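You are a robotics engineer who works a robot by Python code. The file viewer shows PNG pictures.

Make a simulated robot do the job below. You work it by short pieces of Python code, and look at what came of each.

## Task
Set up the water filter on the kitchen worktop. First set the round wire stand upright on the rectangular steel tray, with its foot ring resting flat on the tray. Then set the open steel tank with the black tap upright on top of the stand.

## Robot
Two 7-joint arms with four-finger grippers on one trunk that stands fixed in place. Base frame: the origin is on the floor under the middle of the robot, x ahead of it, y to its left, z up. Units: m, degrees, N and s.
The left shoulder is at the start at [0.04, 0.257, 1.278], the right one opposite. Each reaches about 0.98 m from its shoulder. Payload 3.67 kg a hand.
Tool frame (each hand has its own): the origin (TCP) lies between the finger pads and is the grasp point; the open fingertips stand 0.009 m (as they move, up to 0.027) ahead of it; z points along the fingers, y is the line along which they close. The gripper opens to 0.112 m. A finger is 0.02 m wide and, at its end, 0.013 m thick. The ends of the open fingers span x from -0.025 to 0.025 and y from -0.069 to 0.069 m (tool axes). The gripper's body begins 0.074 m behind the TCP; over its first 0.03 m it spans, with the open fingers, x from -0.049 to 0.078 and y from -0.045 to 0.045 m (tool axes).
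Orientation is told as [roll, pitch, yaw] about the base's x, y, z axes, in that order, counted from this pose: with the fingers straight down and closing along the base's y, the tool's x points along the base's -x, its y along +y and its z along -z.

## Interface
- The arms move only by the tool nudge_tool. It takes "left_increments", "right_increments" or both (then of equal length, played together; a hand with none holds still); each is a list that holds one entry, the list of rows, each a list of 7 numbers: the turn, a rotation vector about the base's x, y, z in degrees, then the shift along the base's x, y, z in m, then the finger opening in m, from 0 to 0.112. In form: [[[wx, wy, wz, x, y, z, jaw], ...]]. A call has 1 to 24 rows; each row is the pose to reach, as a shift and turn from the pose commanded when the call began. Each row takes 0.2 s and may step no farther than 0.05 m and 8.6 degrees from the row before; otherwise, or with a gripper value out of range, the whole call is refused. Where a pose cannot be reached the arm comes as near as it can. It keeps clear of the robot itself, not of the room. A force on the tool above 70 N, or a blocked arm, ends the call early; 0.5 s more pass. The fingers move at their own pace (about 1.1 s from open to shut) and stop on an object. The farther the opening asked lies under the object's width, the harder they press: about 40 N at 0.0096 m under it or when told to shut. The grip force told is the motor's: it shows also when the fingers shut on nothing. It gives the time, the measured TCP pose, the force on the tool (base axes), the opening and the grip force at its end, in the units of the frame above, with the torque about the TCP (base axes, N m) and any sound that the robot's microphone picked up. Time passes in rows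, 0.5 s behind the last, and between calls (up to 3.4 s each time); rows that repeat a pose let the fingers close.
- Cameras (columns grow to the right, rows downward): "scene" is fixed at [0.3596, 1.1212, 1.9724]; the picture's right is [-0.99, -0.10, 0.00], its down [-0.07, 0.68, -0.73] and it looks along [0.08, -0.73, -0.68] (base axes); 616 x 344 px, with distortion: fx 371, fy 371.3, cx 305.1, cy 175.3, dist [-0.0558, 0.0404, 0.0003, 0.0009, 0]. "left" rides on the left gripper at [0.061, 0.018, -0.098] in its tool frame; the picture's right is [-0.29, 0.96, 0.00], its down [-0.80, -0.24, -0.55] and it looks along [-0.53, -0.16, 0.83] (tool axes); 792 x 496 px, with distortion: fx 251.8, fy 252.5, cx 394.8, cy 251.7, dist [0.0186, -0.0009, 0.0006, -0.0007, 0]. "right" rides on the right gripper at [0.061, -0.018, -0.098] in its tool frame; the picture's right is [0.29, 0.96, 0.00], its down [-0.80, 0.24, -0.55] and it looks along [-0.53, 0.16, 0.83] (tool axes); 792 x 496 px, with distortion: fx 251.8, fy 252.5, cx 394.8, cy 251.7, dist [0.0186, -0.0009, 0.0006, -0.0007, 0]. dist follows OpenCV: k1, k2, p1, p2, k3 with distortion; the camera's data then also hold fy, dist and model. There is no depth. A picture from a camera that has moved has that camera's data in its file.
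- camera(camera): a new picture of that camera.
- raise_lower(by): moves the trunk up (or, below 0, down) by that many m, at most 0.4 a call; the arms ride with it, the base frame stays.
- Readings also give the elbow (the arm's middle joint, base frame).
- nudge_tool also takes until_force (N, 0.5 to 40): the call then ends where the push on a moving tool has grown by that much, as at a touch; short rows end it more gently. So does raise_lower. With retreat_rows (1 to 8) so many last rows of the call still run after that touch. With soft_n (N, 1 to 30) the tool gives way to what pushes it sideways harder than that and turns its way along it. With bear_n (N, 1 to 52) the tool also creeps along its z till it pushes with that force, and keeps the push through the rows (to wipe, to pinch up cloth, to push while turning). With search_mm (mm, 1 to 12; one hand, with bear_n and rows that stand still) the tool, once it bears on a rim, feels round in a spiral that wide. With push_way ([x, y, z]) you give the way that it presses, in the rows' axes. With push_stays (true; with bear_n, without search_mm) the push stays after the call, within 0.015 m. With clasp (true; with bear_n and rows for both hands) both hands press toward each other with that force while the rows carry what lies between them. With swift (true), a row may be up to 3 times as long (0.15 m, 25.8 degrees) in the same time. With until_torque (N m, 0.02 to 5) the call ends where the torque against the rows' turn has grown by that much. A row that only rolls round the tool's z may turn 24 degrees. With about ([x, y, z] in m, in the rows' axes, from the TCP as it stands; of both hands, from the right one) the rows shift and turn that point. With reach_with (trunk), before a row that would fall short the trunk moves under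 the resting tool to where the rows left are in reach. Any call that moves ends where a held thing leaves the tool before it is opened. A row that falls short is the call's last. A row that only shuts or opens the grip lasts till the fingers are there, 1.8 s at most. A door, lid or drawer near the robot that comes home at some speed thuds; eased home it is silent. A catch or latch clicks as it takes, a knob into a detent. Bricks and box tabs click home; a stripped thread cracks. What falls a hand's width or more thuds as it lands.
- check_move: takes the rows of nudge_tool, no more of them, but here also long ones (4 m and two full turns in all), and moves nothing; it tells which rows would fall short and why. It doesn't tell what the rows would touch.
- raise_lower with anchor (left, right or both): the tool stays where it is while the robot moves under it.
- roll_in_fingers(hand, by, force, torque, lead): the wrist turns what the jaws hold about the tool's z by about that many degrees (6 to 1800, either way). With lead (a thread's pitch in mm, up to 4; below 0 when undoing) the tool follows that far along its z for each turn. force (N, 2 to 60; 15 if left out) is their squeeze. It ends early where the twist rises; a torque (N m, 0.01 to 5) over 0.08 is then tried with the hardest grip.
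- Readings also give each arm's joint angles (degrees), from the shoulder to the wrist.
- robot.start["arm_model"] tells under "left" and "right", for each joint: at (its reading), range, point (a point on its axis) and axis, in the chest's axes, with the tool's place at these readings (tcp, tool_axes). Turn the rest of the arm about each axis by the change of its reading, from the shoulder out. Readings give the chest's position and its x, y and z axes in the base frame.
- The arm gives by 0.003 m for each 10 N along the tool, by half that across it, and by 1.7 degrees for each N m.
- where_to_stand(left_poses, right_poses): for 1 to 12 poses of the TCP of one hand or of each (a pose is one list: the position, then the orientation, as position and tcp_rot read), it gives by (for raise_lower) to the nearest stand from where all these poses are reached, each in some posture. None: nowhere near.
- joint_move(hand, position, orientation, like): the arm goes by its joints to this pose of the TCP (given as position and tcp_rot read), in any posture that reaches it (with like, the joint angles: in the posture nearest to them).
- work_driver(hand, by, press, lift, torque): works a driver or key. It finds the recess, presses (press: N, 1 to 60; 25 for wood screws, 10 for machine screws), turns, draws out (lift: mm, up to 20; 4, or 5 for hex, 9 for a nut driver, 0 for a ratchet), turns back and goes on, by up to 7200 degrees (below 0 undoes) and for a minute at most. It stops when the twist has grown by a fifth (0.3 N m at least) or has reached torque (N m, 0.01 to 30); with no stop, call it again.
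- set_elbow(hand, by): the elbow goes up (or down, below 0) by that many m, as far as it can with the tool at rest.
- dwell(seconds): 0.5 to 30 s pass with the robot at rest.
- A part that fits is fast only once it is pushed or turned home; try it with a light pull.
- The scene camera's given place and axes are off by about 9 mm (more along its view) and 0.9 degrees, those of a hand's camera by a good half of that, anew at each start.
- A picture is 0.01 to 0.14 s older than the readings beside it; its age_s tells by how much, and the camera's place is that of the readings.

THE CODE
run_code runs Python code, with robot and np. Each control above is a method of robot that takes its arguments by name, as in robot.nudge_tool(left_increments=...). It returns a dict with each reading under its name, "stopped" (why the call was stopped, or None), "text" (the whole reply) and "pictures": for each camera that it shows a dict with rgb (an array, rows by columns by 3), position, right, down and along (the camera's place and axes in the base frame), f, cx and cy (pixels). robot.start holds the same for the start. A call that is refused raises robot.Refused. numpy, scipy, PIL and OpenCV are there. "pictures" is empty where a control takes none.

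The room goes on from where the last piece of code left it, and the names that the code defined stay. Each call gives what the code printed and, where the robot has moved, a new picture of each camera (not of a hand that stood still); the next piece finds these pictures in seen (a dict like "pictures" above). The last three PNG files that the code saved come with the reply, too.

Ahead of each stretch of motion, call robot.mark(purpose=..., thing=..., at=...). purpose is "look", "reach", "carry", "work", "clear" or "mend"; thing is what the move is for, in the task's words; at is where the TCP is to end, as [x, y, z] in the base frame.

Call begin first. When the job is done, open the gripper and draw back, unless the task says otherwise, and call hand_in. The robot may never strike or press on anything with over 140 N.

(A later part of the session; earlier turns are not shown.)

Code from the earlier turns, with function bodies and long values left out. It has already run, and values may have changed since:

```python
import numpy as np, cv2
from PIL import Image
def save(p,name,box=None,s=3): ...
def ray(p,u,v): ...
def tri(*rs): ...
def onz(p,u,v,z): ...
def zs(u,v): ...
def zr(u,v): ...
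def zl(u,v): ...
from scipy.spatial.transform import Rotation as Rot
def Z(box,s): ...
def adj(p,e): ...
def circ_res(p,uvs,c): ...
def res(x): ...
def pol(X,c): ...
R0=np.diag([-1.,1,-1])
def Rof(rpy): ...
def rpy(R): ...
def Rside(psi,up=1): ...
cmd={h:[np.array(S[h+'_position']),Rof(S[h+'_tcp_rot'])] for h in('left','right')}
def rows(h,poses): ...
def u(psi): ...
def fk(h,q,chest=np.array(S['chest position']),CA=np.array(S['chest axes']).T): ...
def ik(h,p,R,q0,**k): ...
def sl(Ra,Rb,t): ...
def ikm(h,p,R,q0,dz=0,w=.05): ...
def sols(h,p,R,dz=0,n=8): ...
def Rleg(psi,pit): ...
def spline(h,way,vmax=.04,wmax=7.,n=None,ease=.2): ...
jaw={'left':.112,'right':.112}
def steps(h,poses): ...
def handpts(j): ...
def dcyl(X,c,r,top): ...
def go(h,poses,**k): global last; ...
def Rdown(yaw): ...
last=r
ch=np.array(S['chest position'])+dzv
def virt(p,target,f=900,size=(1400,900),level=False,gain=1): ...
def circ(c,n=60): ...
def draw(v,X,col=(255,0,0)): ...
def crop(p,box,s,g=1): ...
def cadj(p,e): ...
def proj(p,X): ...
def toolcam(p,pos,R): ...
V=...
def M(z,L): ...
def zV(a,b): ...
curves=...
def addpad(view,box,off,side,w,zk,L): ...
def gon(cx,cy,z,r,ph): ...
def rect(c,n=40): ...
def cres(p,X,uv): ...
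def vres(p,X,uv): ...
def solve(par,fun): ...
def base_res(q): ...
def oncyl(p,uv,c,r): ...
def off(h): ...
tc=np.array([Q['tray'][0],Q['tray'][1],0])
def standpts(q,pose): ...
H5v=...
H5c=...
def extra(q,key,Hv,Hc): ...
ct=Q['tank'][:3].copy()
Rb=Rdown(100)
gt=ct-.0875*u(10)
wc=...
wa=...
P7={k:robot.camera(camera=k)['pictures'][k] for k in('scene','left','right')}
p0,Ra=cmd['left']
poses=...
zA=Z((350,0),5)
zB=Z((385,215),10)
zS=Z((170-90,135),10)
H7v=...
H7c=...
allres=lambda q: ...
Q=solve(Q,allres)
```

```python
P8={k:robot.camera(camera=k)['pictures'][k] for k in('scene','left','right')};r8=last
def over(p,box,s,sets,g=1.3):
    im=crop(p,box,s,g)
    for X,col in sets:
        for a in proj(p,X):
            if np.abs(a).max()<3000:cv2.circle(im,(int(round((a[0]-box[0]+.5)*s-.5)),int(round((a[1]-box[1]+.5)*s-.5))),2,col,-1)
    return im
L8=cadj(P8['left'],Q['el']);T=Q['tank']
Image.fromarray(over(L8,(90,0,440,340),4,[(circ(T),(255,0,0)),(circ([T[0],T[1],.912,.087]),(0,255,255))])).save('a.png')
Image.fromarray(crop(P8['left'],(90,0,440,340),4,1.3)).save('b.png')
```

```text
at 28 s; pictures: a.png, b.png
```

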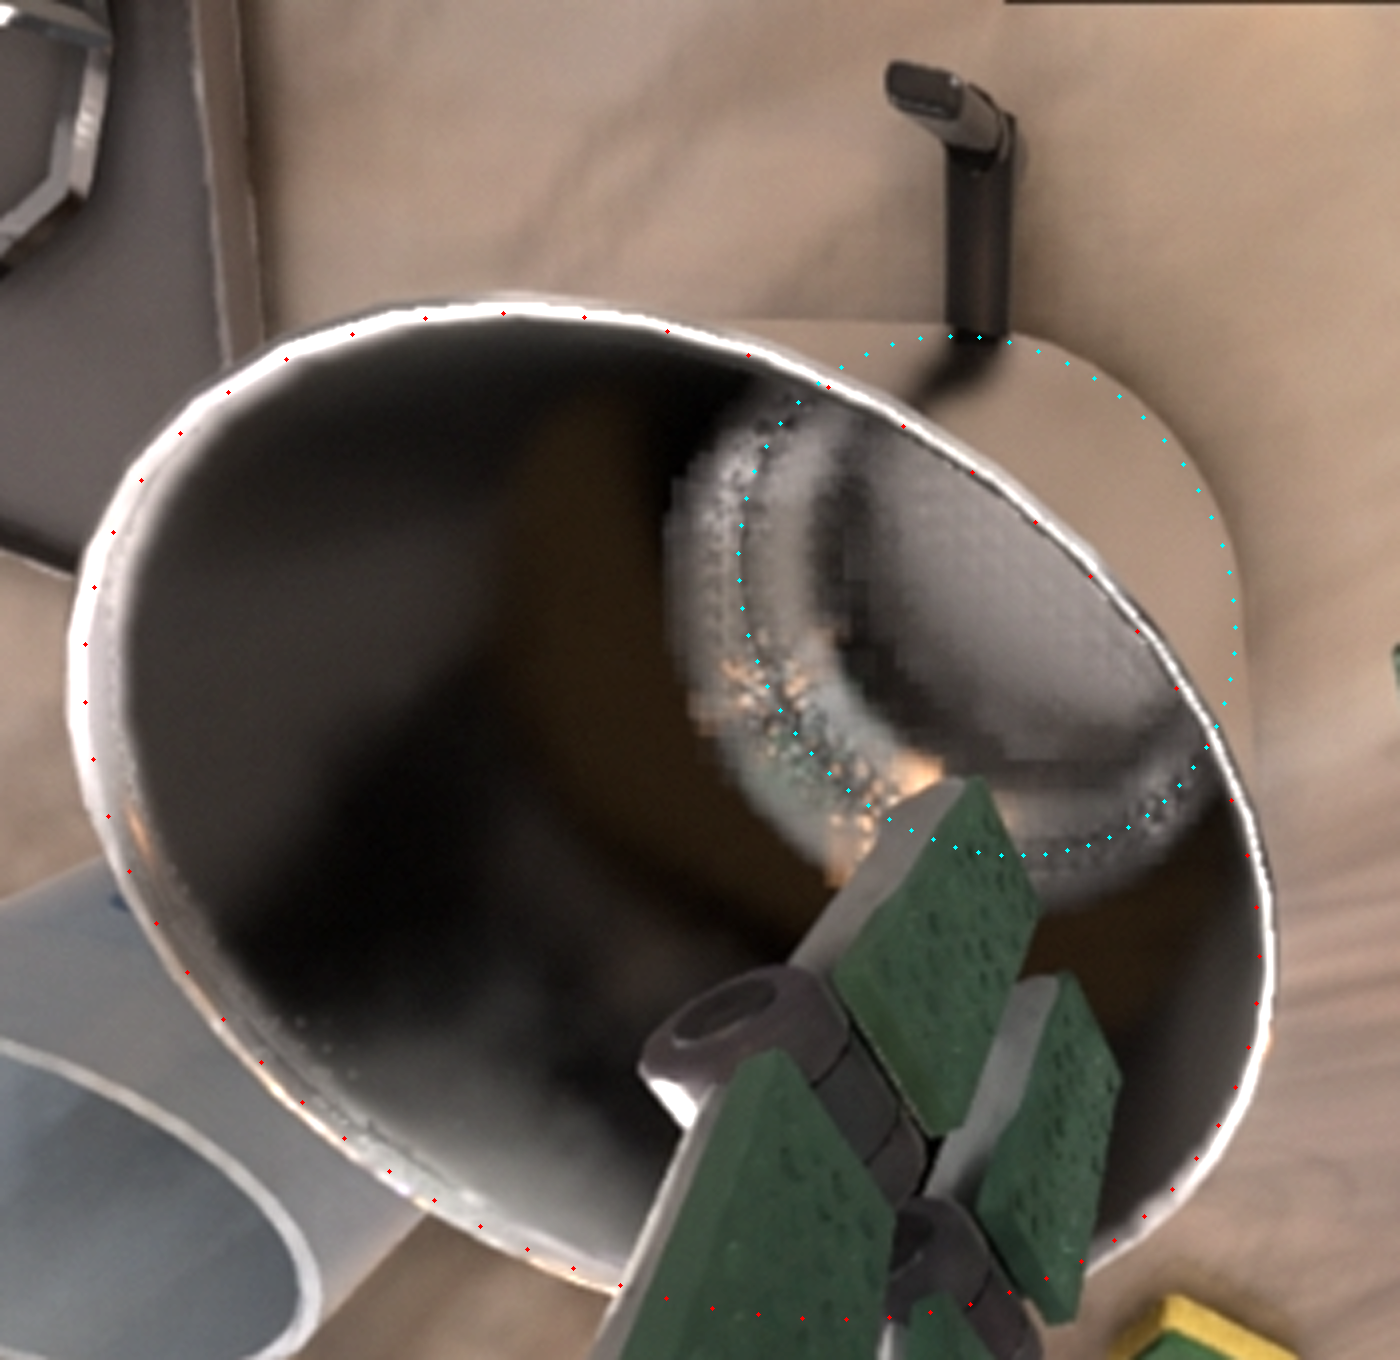

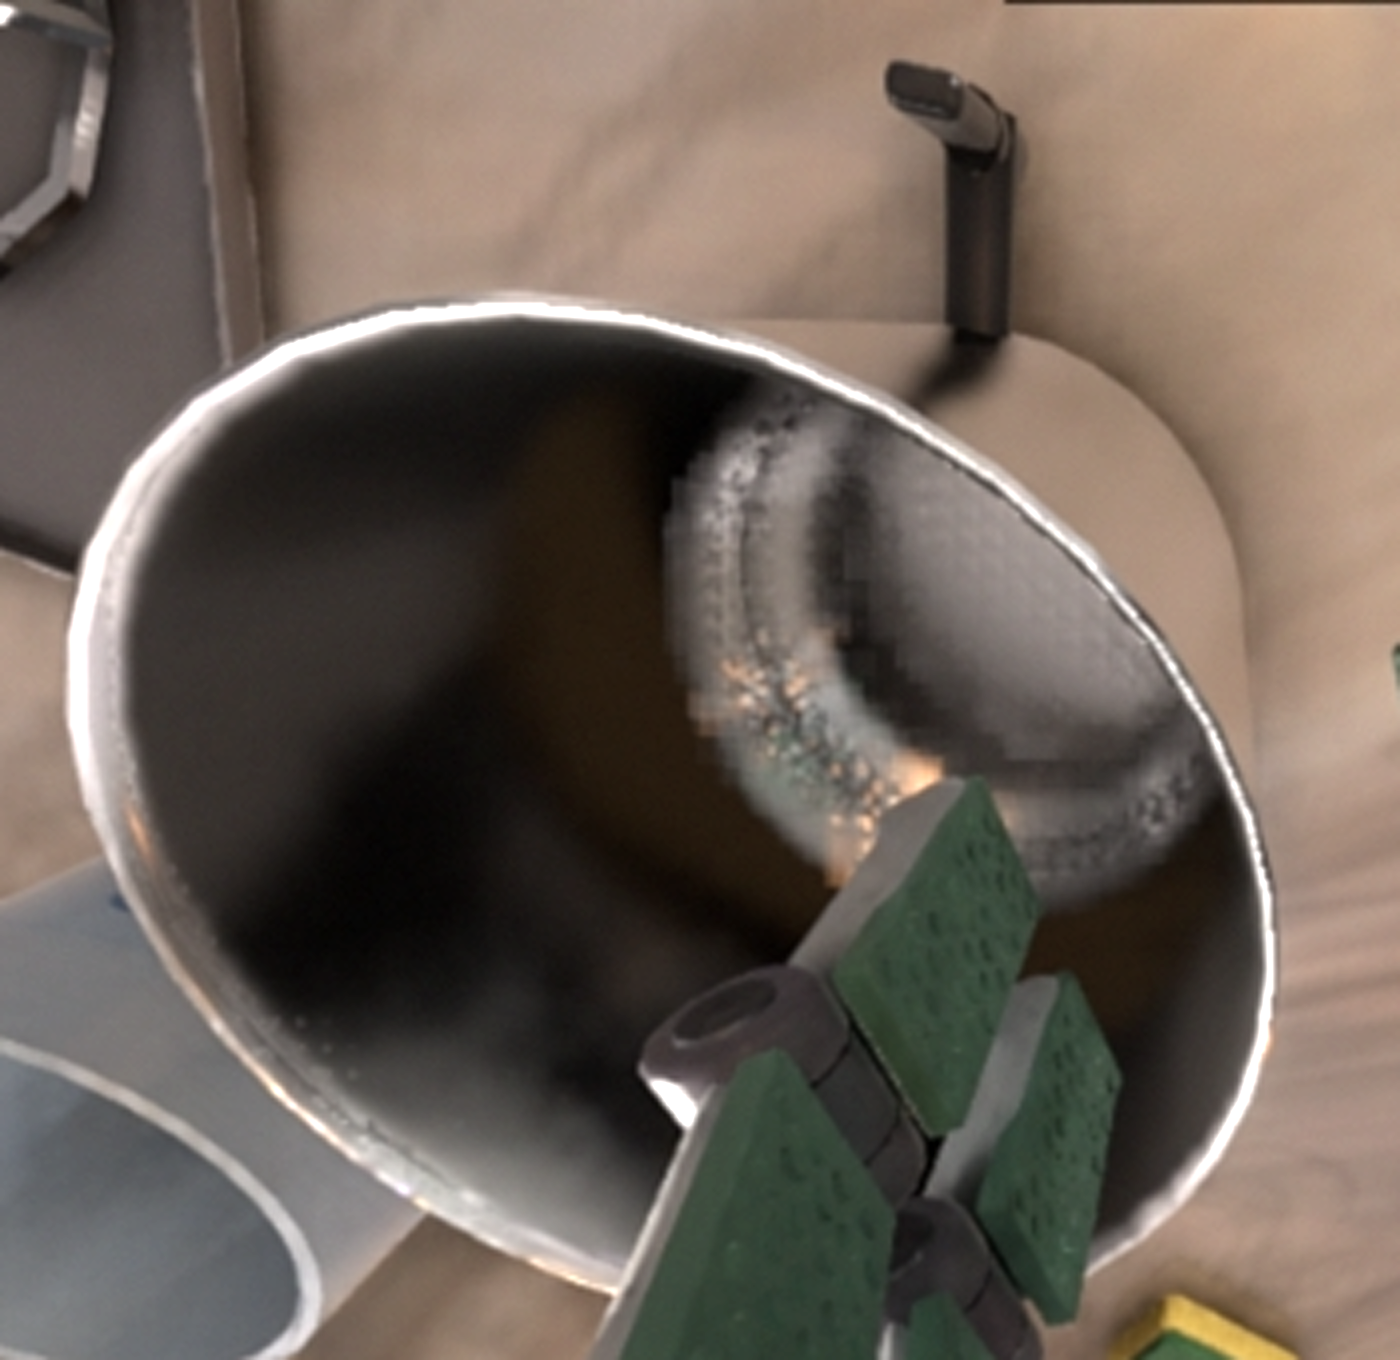

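```python
zA=Z((90,0),4);V['l8']=(P8['left'],'el')
curves['tank'].append(('l8',M(zA,[(78,680),(103,550),(195,413),(330,342),(520,309),(700,337),(880,408),(1050,527),(1180,680),(1255,850),(1268,980),(1235,1130),(1150,1226),(580,1280),(300,1108),(150,930)])))
bot=[('l8',M(zA,[(1050,343),(1120,381),(1180,443),(1222,520),(1243,600)]))]
Q['tb']=np.array([.089])
def allres2(q):return allres(q)+[cres(cadj(V[k][0],q[V[k][1]]),circ([*q['tank'][:2],q['stand'][4]-.002,q['tb'][0]],120),uv)/.6 for k,uv in bot]
Q=solve(Q,allres2)
T=Q['tank'];gt=T[:3]-(T[3]-.002)*u(10);gt[2]=T[2]-.024;g=gt-off('left');print(gt,g)
poses=spline('left',[(g+[0,0,.04],Rb,.045),(g,Rb,.03)],vmax=.025)+[(g,Rb,0.)];print(steps('left',poses))
r=go('left',poses)
```

```text
cost 241.2 535
es [-0.0026  0.0065 -0.0155 -0.0018 -0.0002 -0.001 ] +- [0.0033 0.0033 0.0023 0.0028 0.0027 0.0022]
er [-0.0054 -0.0049 -0.0017  0.0073 -0.0066 -0.002 ] +- [0.0002 0.0004 0.0005 0.0009 0.0007 0.0009]
el [-0.0006  0.0006  0.0026  0.0023 -0.0031  0.0077] +- [0.0002 0.0004 0.0005 0.001  0.0011 0.0012]
stand [0.266  0.636  1.1143 0.0957 0.915  0.1062 0.033 ] +- [0.0004 0.0005 0.0003 0.0003 0.0006 0.0003 0.0025]
tank [0.5148 0.4439 1.144  0.0891] +- [0.0002 0.0002 0.0006 0.0002]
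cup [0.7412 0.5171 1.102  0.0617] +- [0.0015 0.0008 0.0018 0.0004]
tray [0.7936 0.209  0.9244 1.0222 0.3237 0.2686] +- [0.001  0.0008 0.0013 0.004  0.0017 0.001 ]
pad [0.025  0.0055 0.0089 0.0234 0.0459 0.0016] +- [0.0002 0.0002 0.0005 0.0007 0.0003 0.0003]
h5 [ 0.7947  0.2049  1.2696 -0.0031 -0.0213  0.1486] +- [0.001  0.0008 0.0003 0.0031 0.0041 0.0056]
h7 [ 0.7933  0.209   1.1183 -0.0038 -0.0006  0.1573] +- [0.0008 0.0005 0.0006 0.0027 0.0033 0.0038]
tb [0.0896] +- [0.0005]
[0.429  0.4288 1.12  ] [0.4285 0.429  1.1202]
(5, np.float64(0.022035278055035468), np.float64(4.969300318226798e-15))
time_s: 30.7
left_position: [0.4285, 0.4286, 1.1198]
left_tcp_rot: [-0.3, 0.1, 100.2]
left_force: [2.9, 1.1, 0.0]
left_ft_torque: [-0.01, -0.05, 0.06]
left_width: 0.0074
left_gripper_force: 39.7
left_joint angles: [-5.8, 75.9, 7.0, 122.6, 78.3, -97.9, 130.4]
left_elbow: [0.0654, 0.599, 1.2932]
right_position: [0.4301, 0.0128, 1.5798]
right_tcp_rot: [-0.2, 0.1, 0.0]
right_force: [0.6, -0.3, 0.8]
right_ft_torque: [-0.01, 0.01, -0.01]
right_width: 0.1123
right_gripper_force: 0.1
right_joint angles: [132.2, 15.5, -82.0, 76.2, -51.7, 115.3, -107.4]
right_elbow: [0.2944, -0.3201, 1.6149]
left joints allow a turn about the tool's z of: [300.0, -40.0]
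trunk travel left (down, up): [-0.499, 0.015]
chest position: [0.0058, 0.003, 1.3785]
chest axes: [[1.0, -0.0001, -0.0043], [0.0001, 1.0, -0.0021], [0.0043, 0.0021, 1.0]]
at 31 s; pictures: scene, left
```

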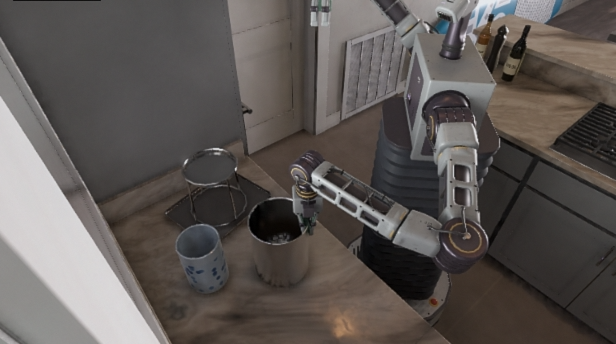

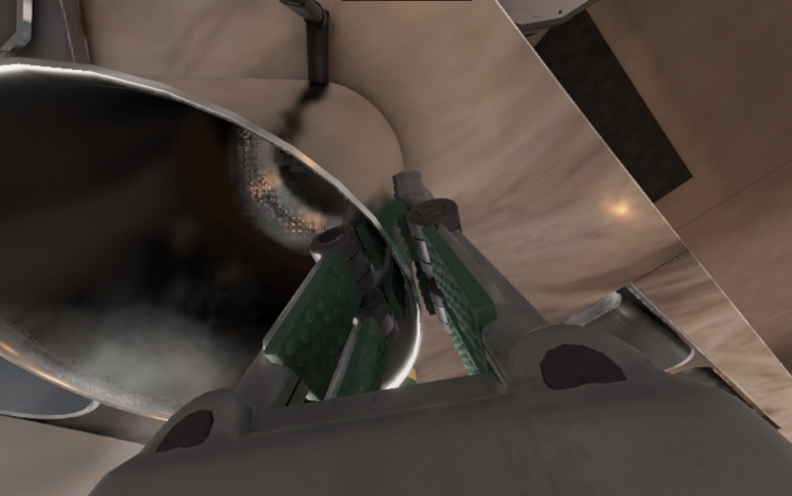

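```python
P9={k:robot.camera(camera=k)['pictures'][k] for k in('scene','left','right')};r9=last
sc2=Q['h7'][:3].copy();gp=sc2-.087*u(-6);gp[2]=1.315
robot.mark(purpose='carry',thing='open steel tank with the black tap',at=list(map(float,gp)))
g0=cmd['left'][0].copy()
poses=spline('left',[(g0+[0,0,.05],Rb,0),(g0+[.005,-.005,.12],Rb,0)],vmax=.022);print(steps('left',poses))
r=go('left',poses)
```

```text
(7, np.float64(0.0208268384590633), np.float64(0.0))
time_s: 32.6
left_position: [0.433, 0.4246, 1.2406]
left_tcp_rot: [0.0, 0.1, 100.1]
left_force: [-1.0, 0.1, -0.1]
left_ft_torque: [0.01, -0.01, 0.01]
left_width: 0.0
left_gripper_force: 32.7
left_joint angles: [-0.5, 97.3, 10.0, 120.7, 100.9, -94.1, 131.9]
left_elbow: [0.075, 0.6067, 1.4288]
right_position: [0.4296, 0.0131, 1.5799]
right_tcp_rot: [-0.2, 0.1, 0.0]
right_force: [-0.3, 0.5, 0.4]
right_ft_torque: [0.03, 0.01, 0.06]
right_width: 0.1123
right_gripper_force: 0.1
right_joint angles: [132.2, 15.5, -82.0, 76.2, -51.7, 115.2, -107.4]
right_elbow: [0.2944, -0.3201, 1.6149]
left joints allow a turn about the tool's z of: [300.0, -40.0]
trunk travel left (down, up): [-0.499, 0.015]
chest position: [0.0057, 0.0027, 1.3763]
chest axes: [[1.0, 0.0, -0.0039], [0.0, 1.0, -0.002], [0.0039, 0.002, 1.0]]
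stopped in row 7 (left hand): the held thing left the tool; the commanded pose is now the measured one
at 33 s; pictures: scene, left
```

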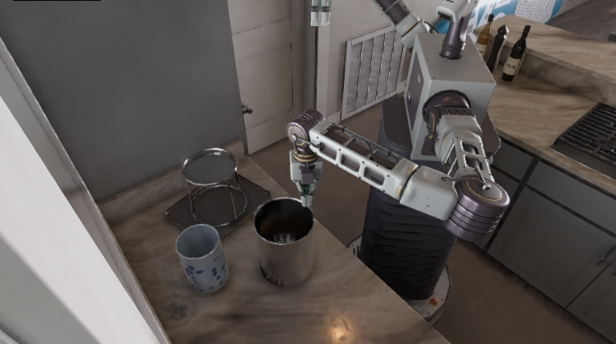

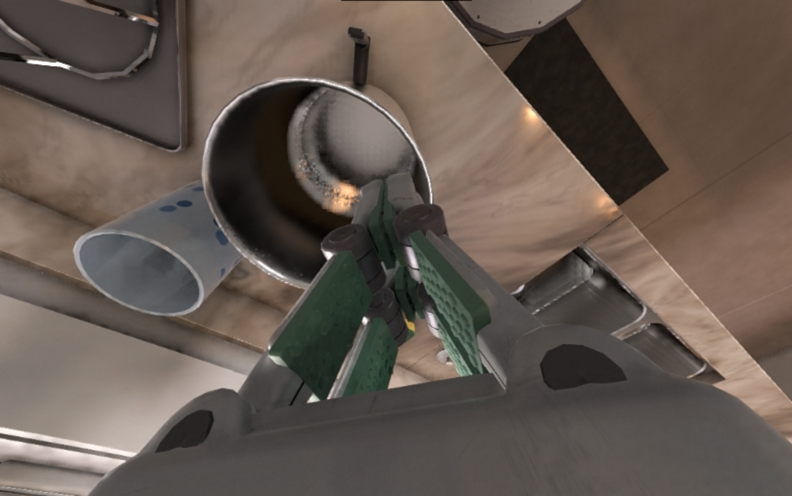

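```python
P10={k:robot.camera(camera=k)['pictures'][k] for k in('scene','left','right')};r10=last
Image.fromarray(crop(P10['left'],(180,10,460,310),5,1.3)).save('a.png')
Image.fromarray(P10['right']['rgb']).save('b.png')
def grip(h,c,aR,t,zz):
    az=aR if h=='right' else aR+180
    return np.array([c[0],c[1],zz])+.086*u(az),Rot.from_euler('z',aR+90,degrees=True).as_matrix()@Rot.from_euler('y',-t,degrees=True).as_matrix()@R0
ch=np.array(last['chest position'])
def best(h,p,R,q0):
    q,e=ik(h,p,R,np.array(q0,float),chest=ch);P=fk(h,q,chest=ch)[2];return f'{q.round(0)} {e:.1f} el{P[3].round(2)} wr{P[5].round(2)}'
qr=last['right_joint angles']
for t in(25,35,45):
    for a in(-30,-45,-60):print('pick',t,a,best('right',*grip('right',(.49,.44),a,t,1.123),qr))
    for a in(-70,-85,-100):print('place',t,a,best('right',*grip('right',sc2,a,t,1.35),qr))
```

```text
pick 25 -30 [  82.  -23.  -90.   49. -104.   57. -166.] 25.6 el[ 0.35 -0.09  1.33] wr[0.5  0.28 1.31]
pick 25 -45 [  82.  -23.  -90.   53. -111.   63. -146.] 15.6 el[ 0.35 -0.09  1.34] wr[0.48 0.29 1.32]
pick 25 -60 [  82.  -23.  -90.   57. -118.   70. -126.] 12.9 el[ 0.35 -0.09  1.33] wr[0.45 0.3  1.32]
place 25 -70 [ 105.  -21. -103.   10.  -76.   69. -168.] 27.3 el[ 0.35 -0.1   1.45] wr[0.7  0.08 1.53]
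place 25 -85 [ 105.  -23. -101.   10.  -83.   74. -151.] 17.9 el[ 0.34 -0.09  1.45] wr[0.68 0.1  1.54]
place 25 -100 [ 105.  -23.  -92.   14.  -98.   81. -133.] 14.8 el[ 0.34 -0.09  1.46] wr[0.67 0.13 1.54]
pick 35 -30 [  81.  -23.  -90.   49. -108.   52. -164.] 4.3 el[ 0.35 -0.09  1.33] wr[0.5  0.28 1.3 ]
pick 35 -45 [  91.  -23. -103.   56. -106.   52. -136.] 0.0 el[ 0.35 -0.09  1.37] wr[0.46 0.29 1.3 ]
pick 35 -60 [  86.  -23.  -97.   61. -121.   65. -117.] 0.1 el[ 0.35 -0.09  1.35] wr[0.42 0.3  1.3 ]
place 35 -70 [ 104.  -21. -104.   10.  -77.   65. -167.] 4.5 el[ 0.35 -0.1   1.45] wr[0.7  0.08 1.53]
place 35 -85 [ 108.  -18. -108.   23.  -83.   68. -142.] 0.1 el[ 0.35 -0.12  1.47] wr[0.67 0.11 1.53]
place 35 -100 [ 109.  -21. -111.   23.  -85.   75. -125.] 0.1 el[ 0.34 -0.1   1.47] wr[0.65 0.15 1.53]
pick 45 -30 [  93.  -20. -109.   58.  -98.   32. -151.] 0.0 el[ 0.36 -0.11  1.38] wr[0.49 0.26 1.28]
pick 45 -45 [  97.  -21. -113.   66. -114.   40. -117.] 0.0 el[ 0.36 -0.1   1.41] wr[0.44 0.27 1.28]
pick 45 -60 [  97.  -23. -111.   69. -123.   54.  -99.] 0.0 el[ 0.35 -0.09  1.4 ] wr[0.4  0.29 1.28]
place 45 -70 [ 108.   -6. -105.   40.  -88.   53. -148.] 0.0 el[ 0.37 -0.19  1.47] wr[0.68 0.07 1.51]
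place 45 -85 [ 111.   -8. -110.   46.  -94.   60. -125.] 0.0 el[ 0.37 -0.18  1.49] wr[0.64 0.11 1.51]
place 45 -100 [ 113.  -14. -114.   43.  -95.   69. -110.] 0.0 el[ 0.35 -0.14  1.5 ] wr[0.62 0.15 1.51]
at 33 s; pictures: a.png, b.png
```

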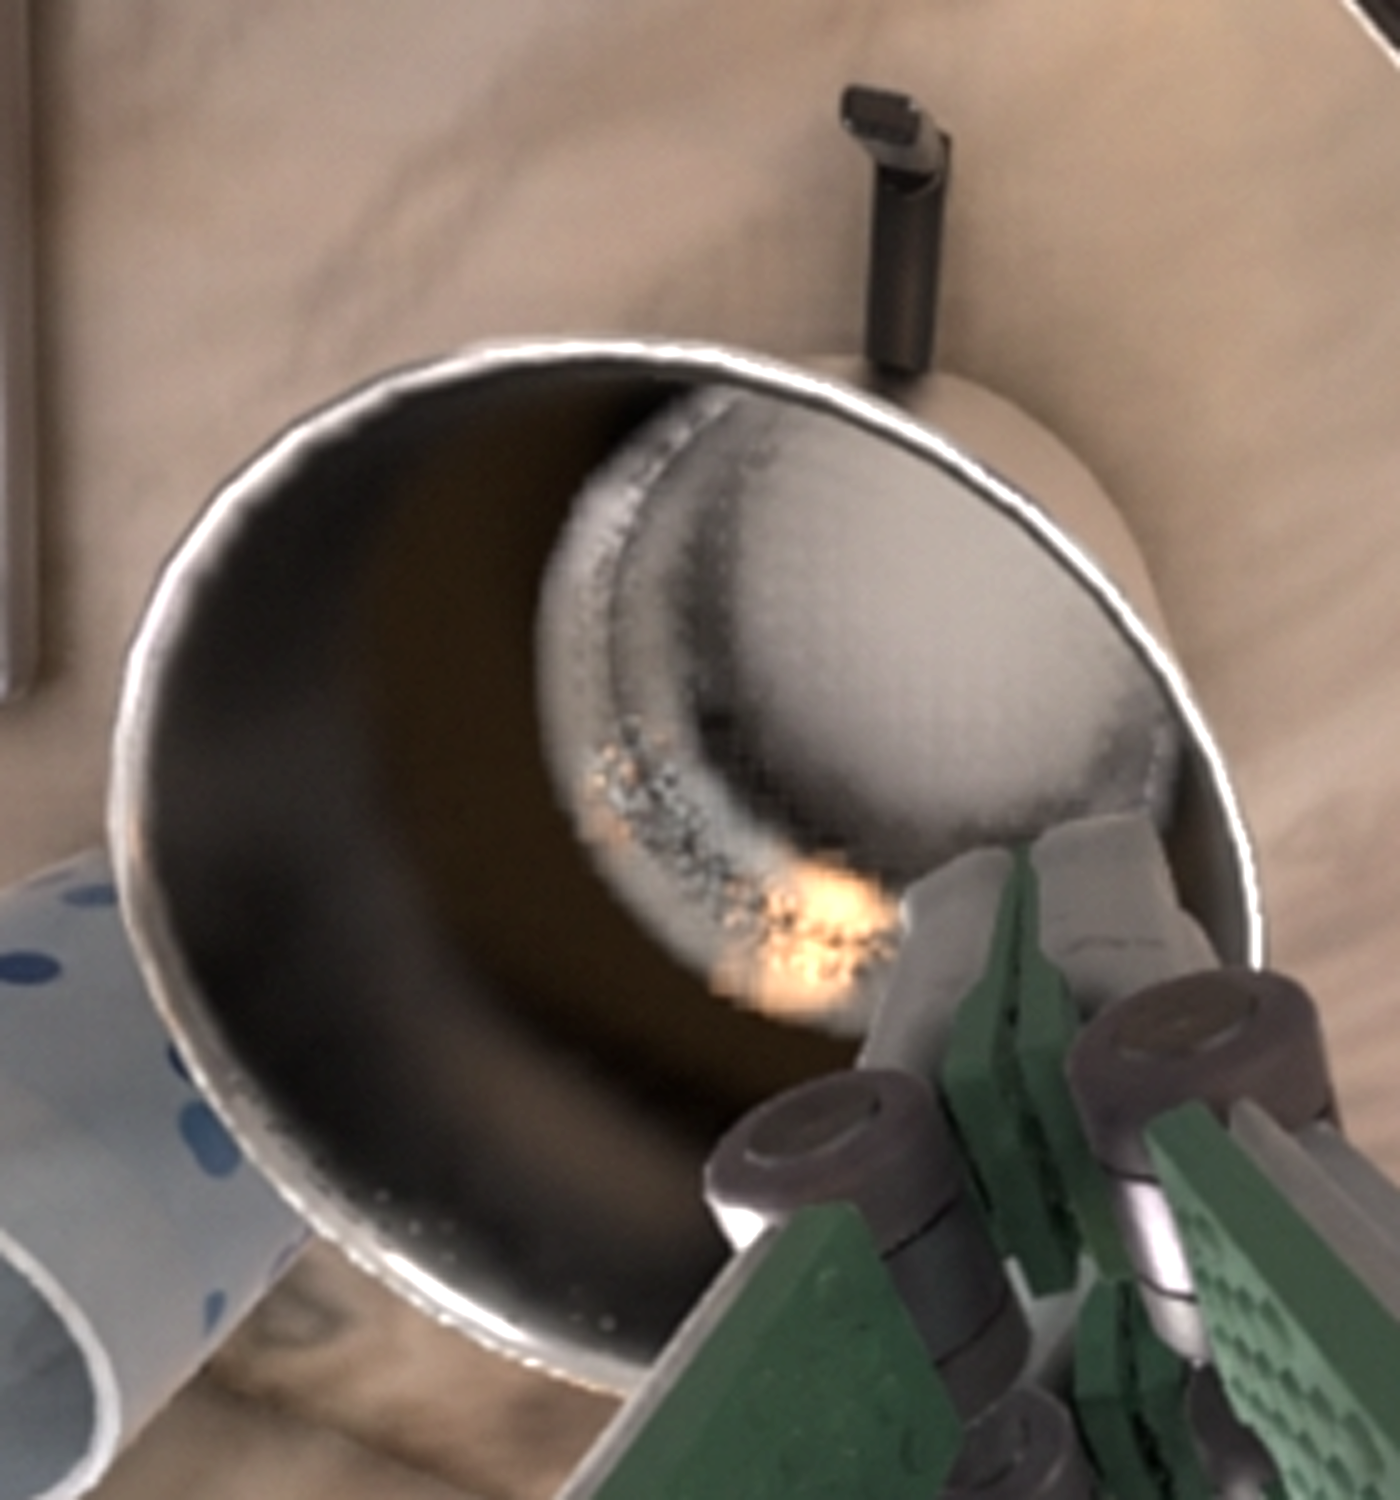

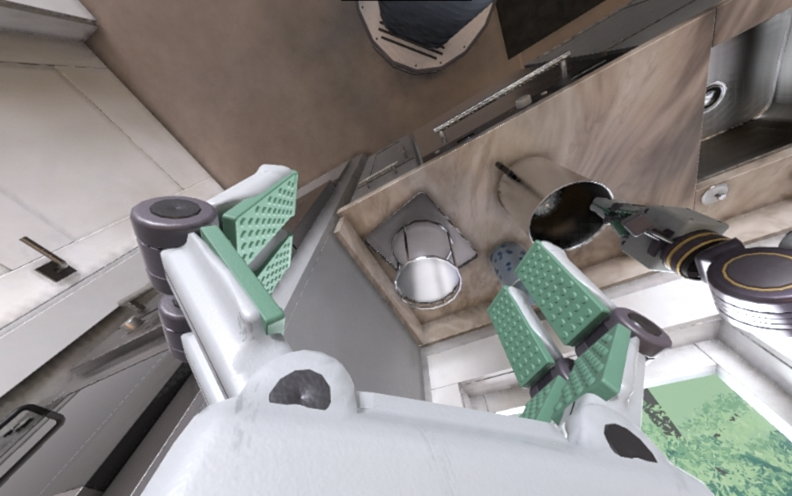

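```python
zA=Z((180,10),5);L10=cadj(P10['left'],Q['el'])
uv=M(zA,[(122,800),(138,660),(228,497),(380,385),(600,348),(760,366),(940,448),(1100,583),(1210,770),(1256,930),(560,1368),(350,1255),(190,1060)])
T2=solve({'c':[.49,.44,1.144]},lambda q:[cres(L10,circ([*q['c'],Q['tank'][3]],120),uv)/.6])['c']
TILT={'left':20,'right':45};RAD={'left':.0853,'right':.0847};BK={'left':.0015,'right':.003};DEP={'left':.027,'right':.021}
def hold(h,c,a):
    az=a if h=='right' else a+180
    return np.array(c,float)+RAD[h]*u(az)-BK[h]*u(a+90)-[0,0,DEP[h]],grip(h,c,a,TILT[h],0)[1]
a0,a1=-45,-80
def go2(pl,pr,**k):
    global last
    r=robot.nudge_tool(left_increments=[rows('left',pl)],right_increments=[rows('right',pr)],**k);last=r
    for h,ps_ in(('left',pl),('right',pr)):
        cmd[h]=[np.array(r[h+'_position']),Rof(r[h+'_tcp_rot'])] if r['stopped'] else [np.array(ps_[-1][0]),ps_[-1][1]];jaw[h]=ps_[-1][2]
    print(r['text']);return r
def chk2(pl,pr):t=robot.check_move(left_increments=[rows('left',pl)],right_increments=[rows('right',pr)])['text'];print(t);return t.startswith('every')
(pL,RL),(pR,RR)=hold('left',T2,a0),hold('right',T2,a0);up=np.array([0,0,1.])
print(cmd['right'][0],last['right_position'])
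pr=spline('right',[(np.array([.5,.22,1.42]),sl(cmd['right'][1],RR,.6),.07),(pR+.13*up-.01*u(70),RR,.05),(pR+.08*up,RR,.045)],vmax=.045)
pl=spline('left',[(pL+.08*up,RL,.045)],n=len(pr));print(steps('left',pl),steps('right',pr))
cw=[(T2,a0),(T2+.1*up,a0),(T2+[.04,-.035,.2],a0-5),(np.array([.63,.33,1.38]),a0-17),(np.array([sc2[0],sc2[1],1.38]),a1),(np.array([sc2[0],sc2[1],1.339]),a1),(np.array([sc2[0],sc2[1],1.42]),a1)]
chk2(pl+[(*hold('left',c,a),.02) for c,a in cw],pr+[(*hold('right',c,a),.02) for c,a in cw])
for h,pp in(('right',pr),('left',pl)):
    q=np.array(last[h+'_joint angles'])
    for p,R,j in pp[1::2]+[(*hold(h,c,a),.02) for c,a in cw]:
        X=handpts(j)@R.T+p;q,e=ik(h,p,R,q,chest=ch);P=fk(h,q,chest=ch)[2]
        print(h,p.round(3),dcyl(X,T2,.091,1.146),dcyl(X,sc2,.1,1.123),q.round(0),round(e,1),P[3].round(2))
```

```text
cost 5.1 13
c [0.4976 0.4419 1.1437] +- [0.0003 0.0002 0.0006]
[0.4302 0.0118 1.5791] [0.4296, 0.0131, 1.5799]
(16, np.float64(0.006678042527062068), np.float64(4.416977480489216)) (16, np.float64(0.042105701813409876), np.float64(6.208491410202634))
left hand would fall short: row 21, 23 (row 21: joint 1, 2 at its end (1 is at the shoulder); short by 0.004 m and 0.0 degrees; another posture of the arm reaches the last pose; with reach_with the robot looks for a place from which the rows are in reach)
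right [0.439 0.039 1.562] 0.461 0.482 [ 130.   13.  -81.   76.  -56.  111. -110.] 0.0 [ 0.31 -0.3   1.61]
right [0.459 0.1   1.52 ] 0.4 0.437 [ 127.    9.  -82.   79.  -64.  102. -114.] 0.0 [ 0.32 -0.28  1.59]
right [0.481 0.164 1.469] 0.327 0.37 [ 123.    5.  -84.   81.  -73.   90. -118.] 0.0 [ 0.33 -0.25  1.57]
right [0.502 0.225 1.415] 0.253 0.309 [ 119.    0.  -87.   82.  -82.   78. -122.] 0.0 [ 0.35 -0.23  1.55]
right [0.523 0.287 1.362] 0.184 0.251 [ 115.   -5.  -92.   80.  -92.   65. -125.] 0.0 [ 0.36 -0.19  1.52]
right [0.542 0.344 1.303] 0.121 0.204 [ 110.  -12.  -97.   74. -100.   54. -127.] 0.0 [ 0.36 -0.15  1.49]
right [0.553 0.375 1.236] 0.053 0.171 [ 105.  -17. -103.   69. -106.   47. -126.] 0.0 [ 0.36 -0.12  1.45]
right [0.555 0.38  1.203] 0.02 0.162 [ 103.  -19. -106.   67. -108.   45. -124.] 0.0 [ 0.36 -0.11  1.44]
right [0.555 0.38  1.123] 0.0 0.163 [  96.  -21. -112.   65. -115.   40. -119.] 0.0 [ 0.36 -0.1   1.4 ]
right [0.555 0.38  1.223] 0.04 0.179 [ 104.  -18. -104.   67. -106.   46. -126.] 0.0 [ 0.36 -0.12  1.45]
right [0.59  0.34  1.323] 0.142 0.201 [ 110.  -13.  -98.   67. -100.   53. -130.] 0.0 [ 0.36 -0.14  1.49]
right [0.667 0.254 1.359] 0.224 0.2 [ 113.   -7.  -99.   65.  -99.   58. -128.] 0.0 [ 0.36 -0.18  1.51]
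right [0.805 0.125 1.359] 0.316 0.199 [ 108.   -6. -102.   45.  -99.   60. -132.] 0.0 [ 0.37 -0.19  1.48]
right [0.805 0.125 1.318] 0.29 0.158 [ 106.   -5. -104.   48. -101.   57. -129.] 0.0 [ 0.38 -0.19  1.47]
right [0.805 0.125 1.399] 0.344 0.239 [ 111.   -8. -100.   40.  -97.   62. -136.] 0.0 [ 0.36 -0.18  1.49]
left [0.433 0.429 1.238] 0.064 0.303 [ -1.  98.   9. 120. 100. -93. 128.] 0.0 [0.07 0.6  1.43]
left [0.434 0.44  1.232] 0.057 0.305 [  3.  96.   6. 121.  96. -95. 120.] 0.0 [0.07 0.61 1.42]
left [0.434 0.451 1.225] 0.049 0.31 [ 11.  99.  -5. 122.  94. -91. 112.] 0.0 [0.06 0.6  1.43]
left [0.435 0.463 1.219] 0.041 0.314 [ 16. 102. -12. 123.  92. -87. 103.] 0.0 [0.05 0.6  1.45]
left [0.435 0.474 1.212] 0.034 0.318 [ 19. 105. -18. 125.  90. -82.  95.] 0.0 [0.04 0.6  1.47]
left [0.436 0.486 1.205] 0.027 0.322 [ 22. 108. -23. 126.  87. -77.  87.] 0.0 [0.03 0.59 1.48]
left [0.436 0.496 1.199] 0.02 0.326 [ 24. 111. -27. 127.  85. -72.  80.] 0.0 [0.02 0.59 1.49]
left [0.436 0.501 1.197] 0.017 0.327 [ 25. 112. -29. 127.  84. -70.  77.] 0.0 [0.02 0.59 1.49]
left [0.436 0.501 1.117] 0.0 0.322 [ 20. 106. -35. 127.  73. -65.  82.] 0.0 [0.04 0.6  1.46]
left [0.436 0.501 1.217] 0.037 0.343 [ 28. 111. -29. 127.  86. -73.  75.] 0.0 [0.01 0.59 1.49]
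left [0.482 0.471 1.317] 0.137 0.327 [  8. 118.   1. 118. 100. -77.  68.] 0.0 [0.05 0.57 1.54]
left [0.589 0.405 1.353] 0.173 0.256 [-18. 133.  22. 101. 113. -69.  56.] 0.0 [0.15 0.51 1.6 ]
left [0.777 0.293 1.353] 0.264 0.196 [-66. 147.  74.  60.  97. -81.  35.] 2.4 [0.33 0.42 1.5 ]
left [0.777 0.293 1.312] 0.239 0.155 [-66. 147.  68.  62. 100. -76.  37.] 0.0 [0.33 0.42 1.49]
left [0.777 0.293 1.393] 0.292 0.236 [-66. 147.  80.  58.  94. -85.  34.] 7.4 [0.33 0.42 1.5 ]
at 33 s; pictures: scene
```

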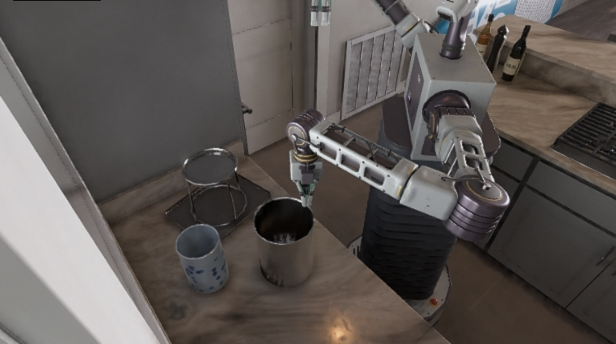

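```python
robot.mark(purpose='mend',thing='open steel tank with the black tap',at=list(map(float,pL)))
r=robot.set_elbow(hand='left',by=-.13);last=r;print(r['left_position'],r['left_tcp_rot'],r['left_joint angles'],r['left_elbow'],r['stopped'])
if chk2(pl+[(*hold('left',c,a),.02) for c,a in cw],pr+[(*hold('right',c,a),.02) for c,a in cw]):
    robot.mark(purpose='reach',thing='open steel tank with the black tap',at=list(map(float,pL)))
    r=go2(pl,pr)
```

```text
[0.4322, 0.425, 1.2407] [0.0, 0.1, 100.1] [-23.6, 92.3, 35.4, 120.8, 97.7, -98.8, 132.7] [0.0767, 0.6085, 1.3991] None
left hand would fall short: row 21, 23 (row 21: joint 1, 2 at its end (1 is at the shoulder); short by 0.004 m and 0.0 degrees; another posture of the arm reaches the last pose; with reach_with the robot looks for a place from which the rows are in reach)
at 34 s; pictures: scene
```

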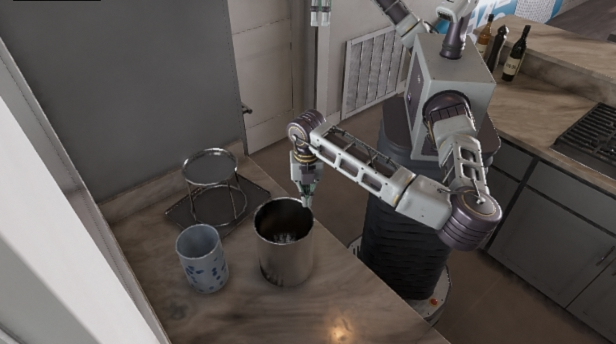

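```python
qn=np.array(last['left_joint angles']);ph=pL+.125*up
for q0 in([10,50,20,126,50,-95,40],[10,62,15,126,60,-90,50]):
    qe,e=ik('left',ph,RL,np.array(q0,float),chest=ch);print(qe.round(0),e)
    for t in np.linspace(0,1,6):
        p,R,P=fk('left',qn+(qe-qn)*t,chest=ch);print(p.round(3),R[:,2].round(2),P[3].round(2),dcyl(handpts(0)@R.T+p,T2,.091,1.146))
    q=qe
    for c,a in cw:
        q,e=ik('left',*hold('left',c,a),q,chest=ch);print(q.round(0),round(e,1))
```

```text
[  -1.   65.   24.  126.   60. -115.   63.] 0.008399058257258224
[0.428 0.422 1.242] [ 0.01  0.   -1.  ] [0.08 0.61 1.4 ] 0.069
[0.429 0.449 1.242] [ 0.06  0.06 -1.  ] [0.07 0.61 1.37] 0.067
[0.429 0.469 1.241] [ 0.12  0.11 -0.99] [0.06 0.61 1.33] 0.064
[0.43  0.485 1.241] [ 0.16  0.16 -0.97] [0.06 0.6  1.3 ] 0.062
[0.433 0.496 1.241] [ 0.2   0.2  -0.96] [0.06 0.59 1.27] 0.061
[0.436 0.501 1.242] [ 0.24  0.24 -0.94] [0.07 0.58 1.24] 0.062
[ -15.   56.   22.  127.   46. -103.   60.] 0.0
[  -4.   62.   24.  127.   57. -113.   62.] 0.0
[  37.   74.   -9.  118.   70. -115.   65.] 0.0
[  71.   58.  -40.  101.   66. -115.   55.] 0.0
[  87.   27.  -51.   59.   54. -102.   30.] 0.0
[  82.   29.  -50.   62.   53. -100.   31.] 0.0
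[  90.   24.  -49.   54.   52. -105.   27.] 0.0
[  -1.   65.   24.  126.   60. -115.   63.] 0.004341967003185853
[0.428 0.422 1.242] [ 0.01  0.   -1.  ] [0.08 0.61 1.4 ] 0.069
[0.429 0.449 1.242] [ 0.06  0.06 -1.  ] [0.07 0.61 1.37] 0.067
[0.429 0.469 1.241] [ 0.12  0.11 -0.99] [0.06 0.61 1.33] 0.064
[0.43  0.485 1.241] [ 0.16  0.16 -0.97] [0.06 0.6  1.3 ] 0.062
[0.433 0.496 1.241] [ 0.2   0.2  -0.96] [0.06 0.59 1.27] 0.061
[0.436 0.501 1.242] [ 0.24  0.24 -0.94] [0.07 0.58 1.24] 0.062
[ -15.   56.   22.  127.   46. -103.   60.] 0.0
[  -4.   62.   24.  127.   57. -113.   62.] 0.0
[  37.   74.   -9.  118.   70. -115.   65.] 0.0
[  71.   58.  -40.  101.   66. -115.   55.] 0.0
[  87.   27.  -51.   59.   54. -102.   30.] 0.0
[  82.   29.  -50.   62.   53. -100.   31.] 0.0
[  90.   24.  -49.   54.   52. -105.   27.] 0.0
at 34 s; pictures: none, as the robot has not moved
```

```python
qe,e=ik('left',ph,RL,np.array([8,78,14,126,72,-102,66.]),chest=ch);print(qe.round(0),e)
r=robot.joint_move(hand='left',position=list(map(float,ph)),orientation=list(map(float,rpy(RL))),like=list(map(float,qe)));last=r
print(r['left_position'],r['left_tcp_rot'],r['left_joint angles'],r['left_elbow'],r['stopped'],ph,rpy(RL))
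cmd['left']=[ph.copy(),RL]
pl=spline('left',[(pL+.08*up,RL,.045)],n=len(pr))
chk2(pl+[(*hold('left',c,a),.02) for c,a in cw],pr+[(*hold('right',c,a),.02) for c,a in cw])
```

```text
[  -4.   68.   26.  126.   62. -112.   65.] 0.00681198515820506
[0.4351, 0.5007, 1.2419] [0.0, -20.0, 45.0] [-9.7, 70.8, 29.9, 127.4, 65.1, -110.0, 66.5] [0.053, 0.5968, 1.2768] None [0.4362 0.5011 1.2417] [ -0. -20.  45.]
every row is in reach
at 38 s; pictures: scene, left
```

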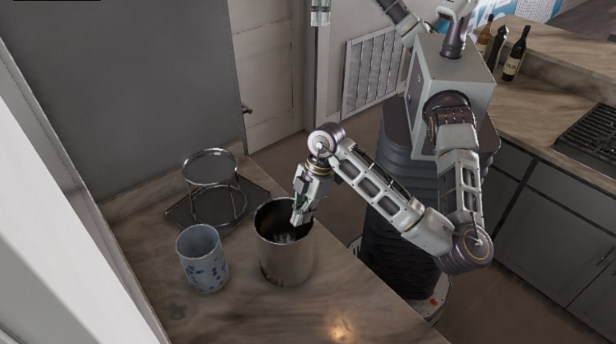

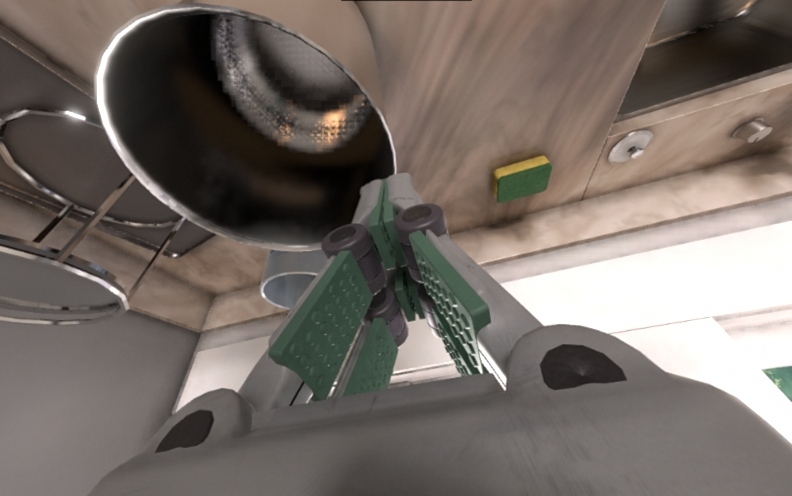

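```python
P11=dict(seen);r11=last
robot.mark(purpose='reach',thing='open steel tank with the black tap',at=list(map(float,pR)))
pl=[(p,R,.045) for p,R,_ in pl]
r=go2(pl,pr)
P12={k:robot.camera(camera=k)['pictures'][k] for k in('scene','left','right')};r12=last
sets=[(circ([*T2,.0891]),(255,0,0)),(circ([T2[0],T2[1],.913,.0893]),(0,255,255)),(standpts(Q,Q['h7'])['top'],(0,255,0))]
Image.fromarray(over(cadj(P12['right'],Q['er']),(0,0,792,496),2,sets)).save('a.png')
Image.fromarray(over(cadj(P12['left'],Q['el']),(0,0,792,496),2,sets)).save('b.png')
print(off('left'),off('right'))
```

```text
time_s: 42.1
left_position: [0.4361, 0.5001, 1.1974]
left_tcp_rot: [0.1, -19.8, 45.1]
left_force: [0.3, 0.3, -1.0]
left_ft_torque: [0.0, 0.0, -0.01]
left_width: 0.0451
left_gripper_force: 0.0
left_joint angles: [-17.1, 69.2, 30.6, 128.4, 61.4, -104.9, 67.0]
left_elbow: [0.0316, 0.588, 1.2636]
right_position: [0.5525, 0.3786, 1.206]
right_tcp_rot: [-0.3, -44.8, 45.6]
right_force: [0.0, -0.5, -0.9]
right_ft_torque: [0.0, -0.03, -0.01]
right_width: 0.0449
right_gripper_force: 0.0
right_joint angles: [108.5, -19.1, -110.6, 69.5, -102.9, 40.7, -120.9]
right_elbow: [0.3499, -0.1132, 1.4694]
left joints allow a turn about the tool's z of: [240.0, -110.0]
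right joints allow a turn about the tool's z of: [320.0, -50.0]
trunk travel left (down, up): [-0.499, 0.015]
chest position: [0.0044, 0.0035, 1.3762]
chest axes: [[1.0, 0.0, -0.0037], [0.0, 1.0, -0.0033], [0.0037, 0.0033, 1.0]]
[-0.0001 -0.001   0.0007] [-0.0029 -0.0013  0.0033]
at 42 s; pictures: scene, right, left, a.png, b.png
```

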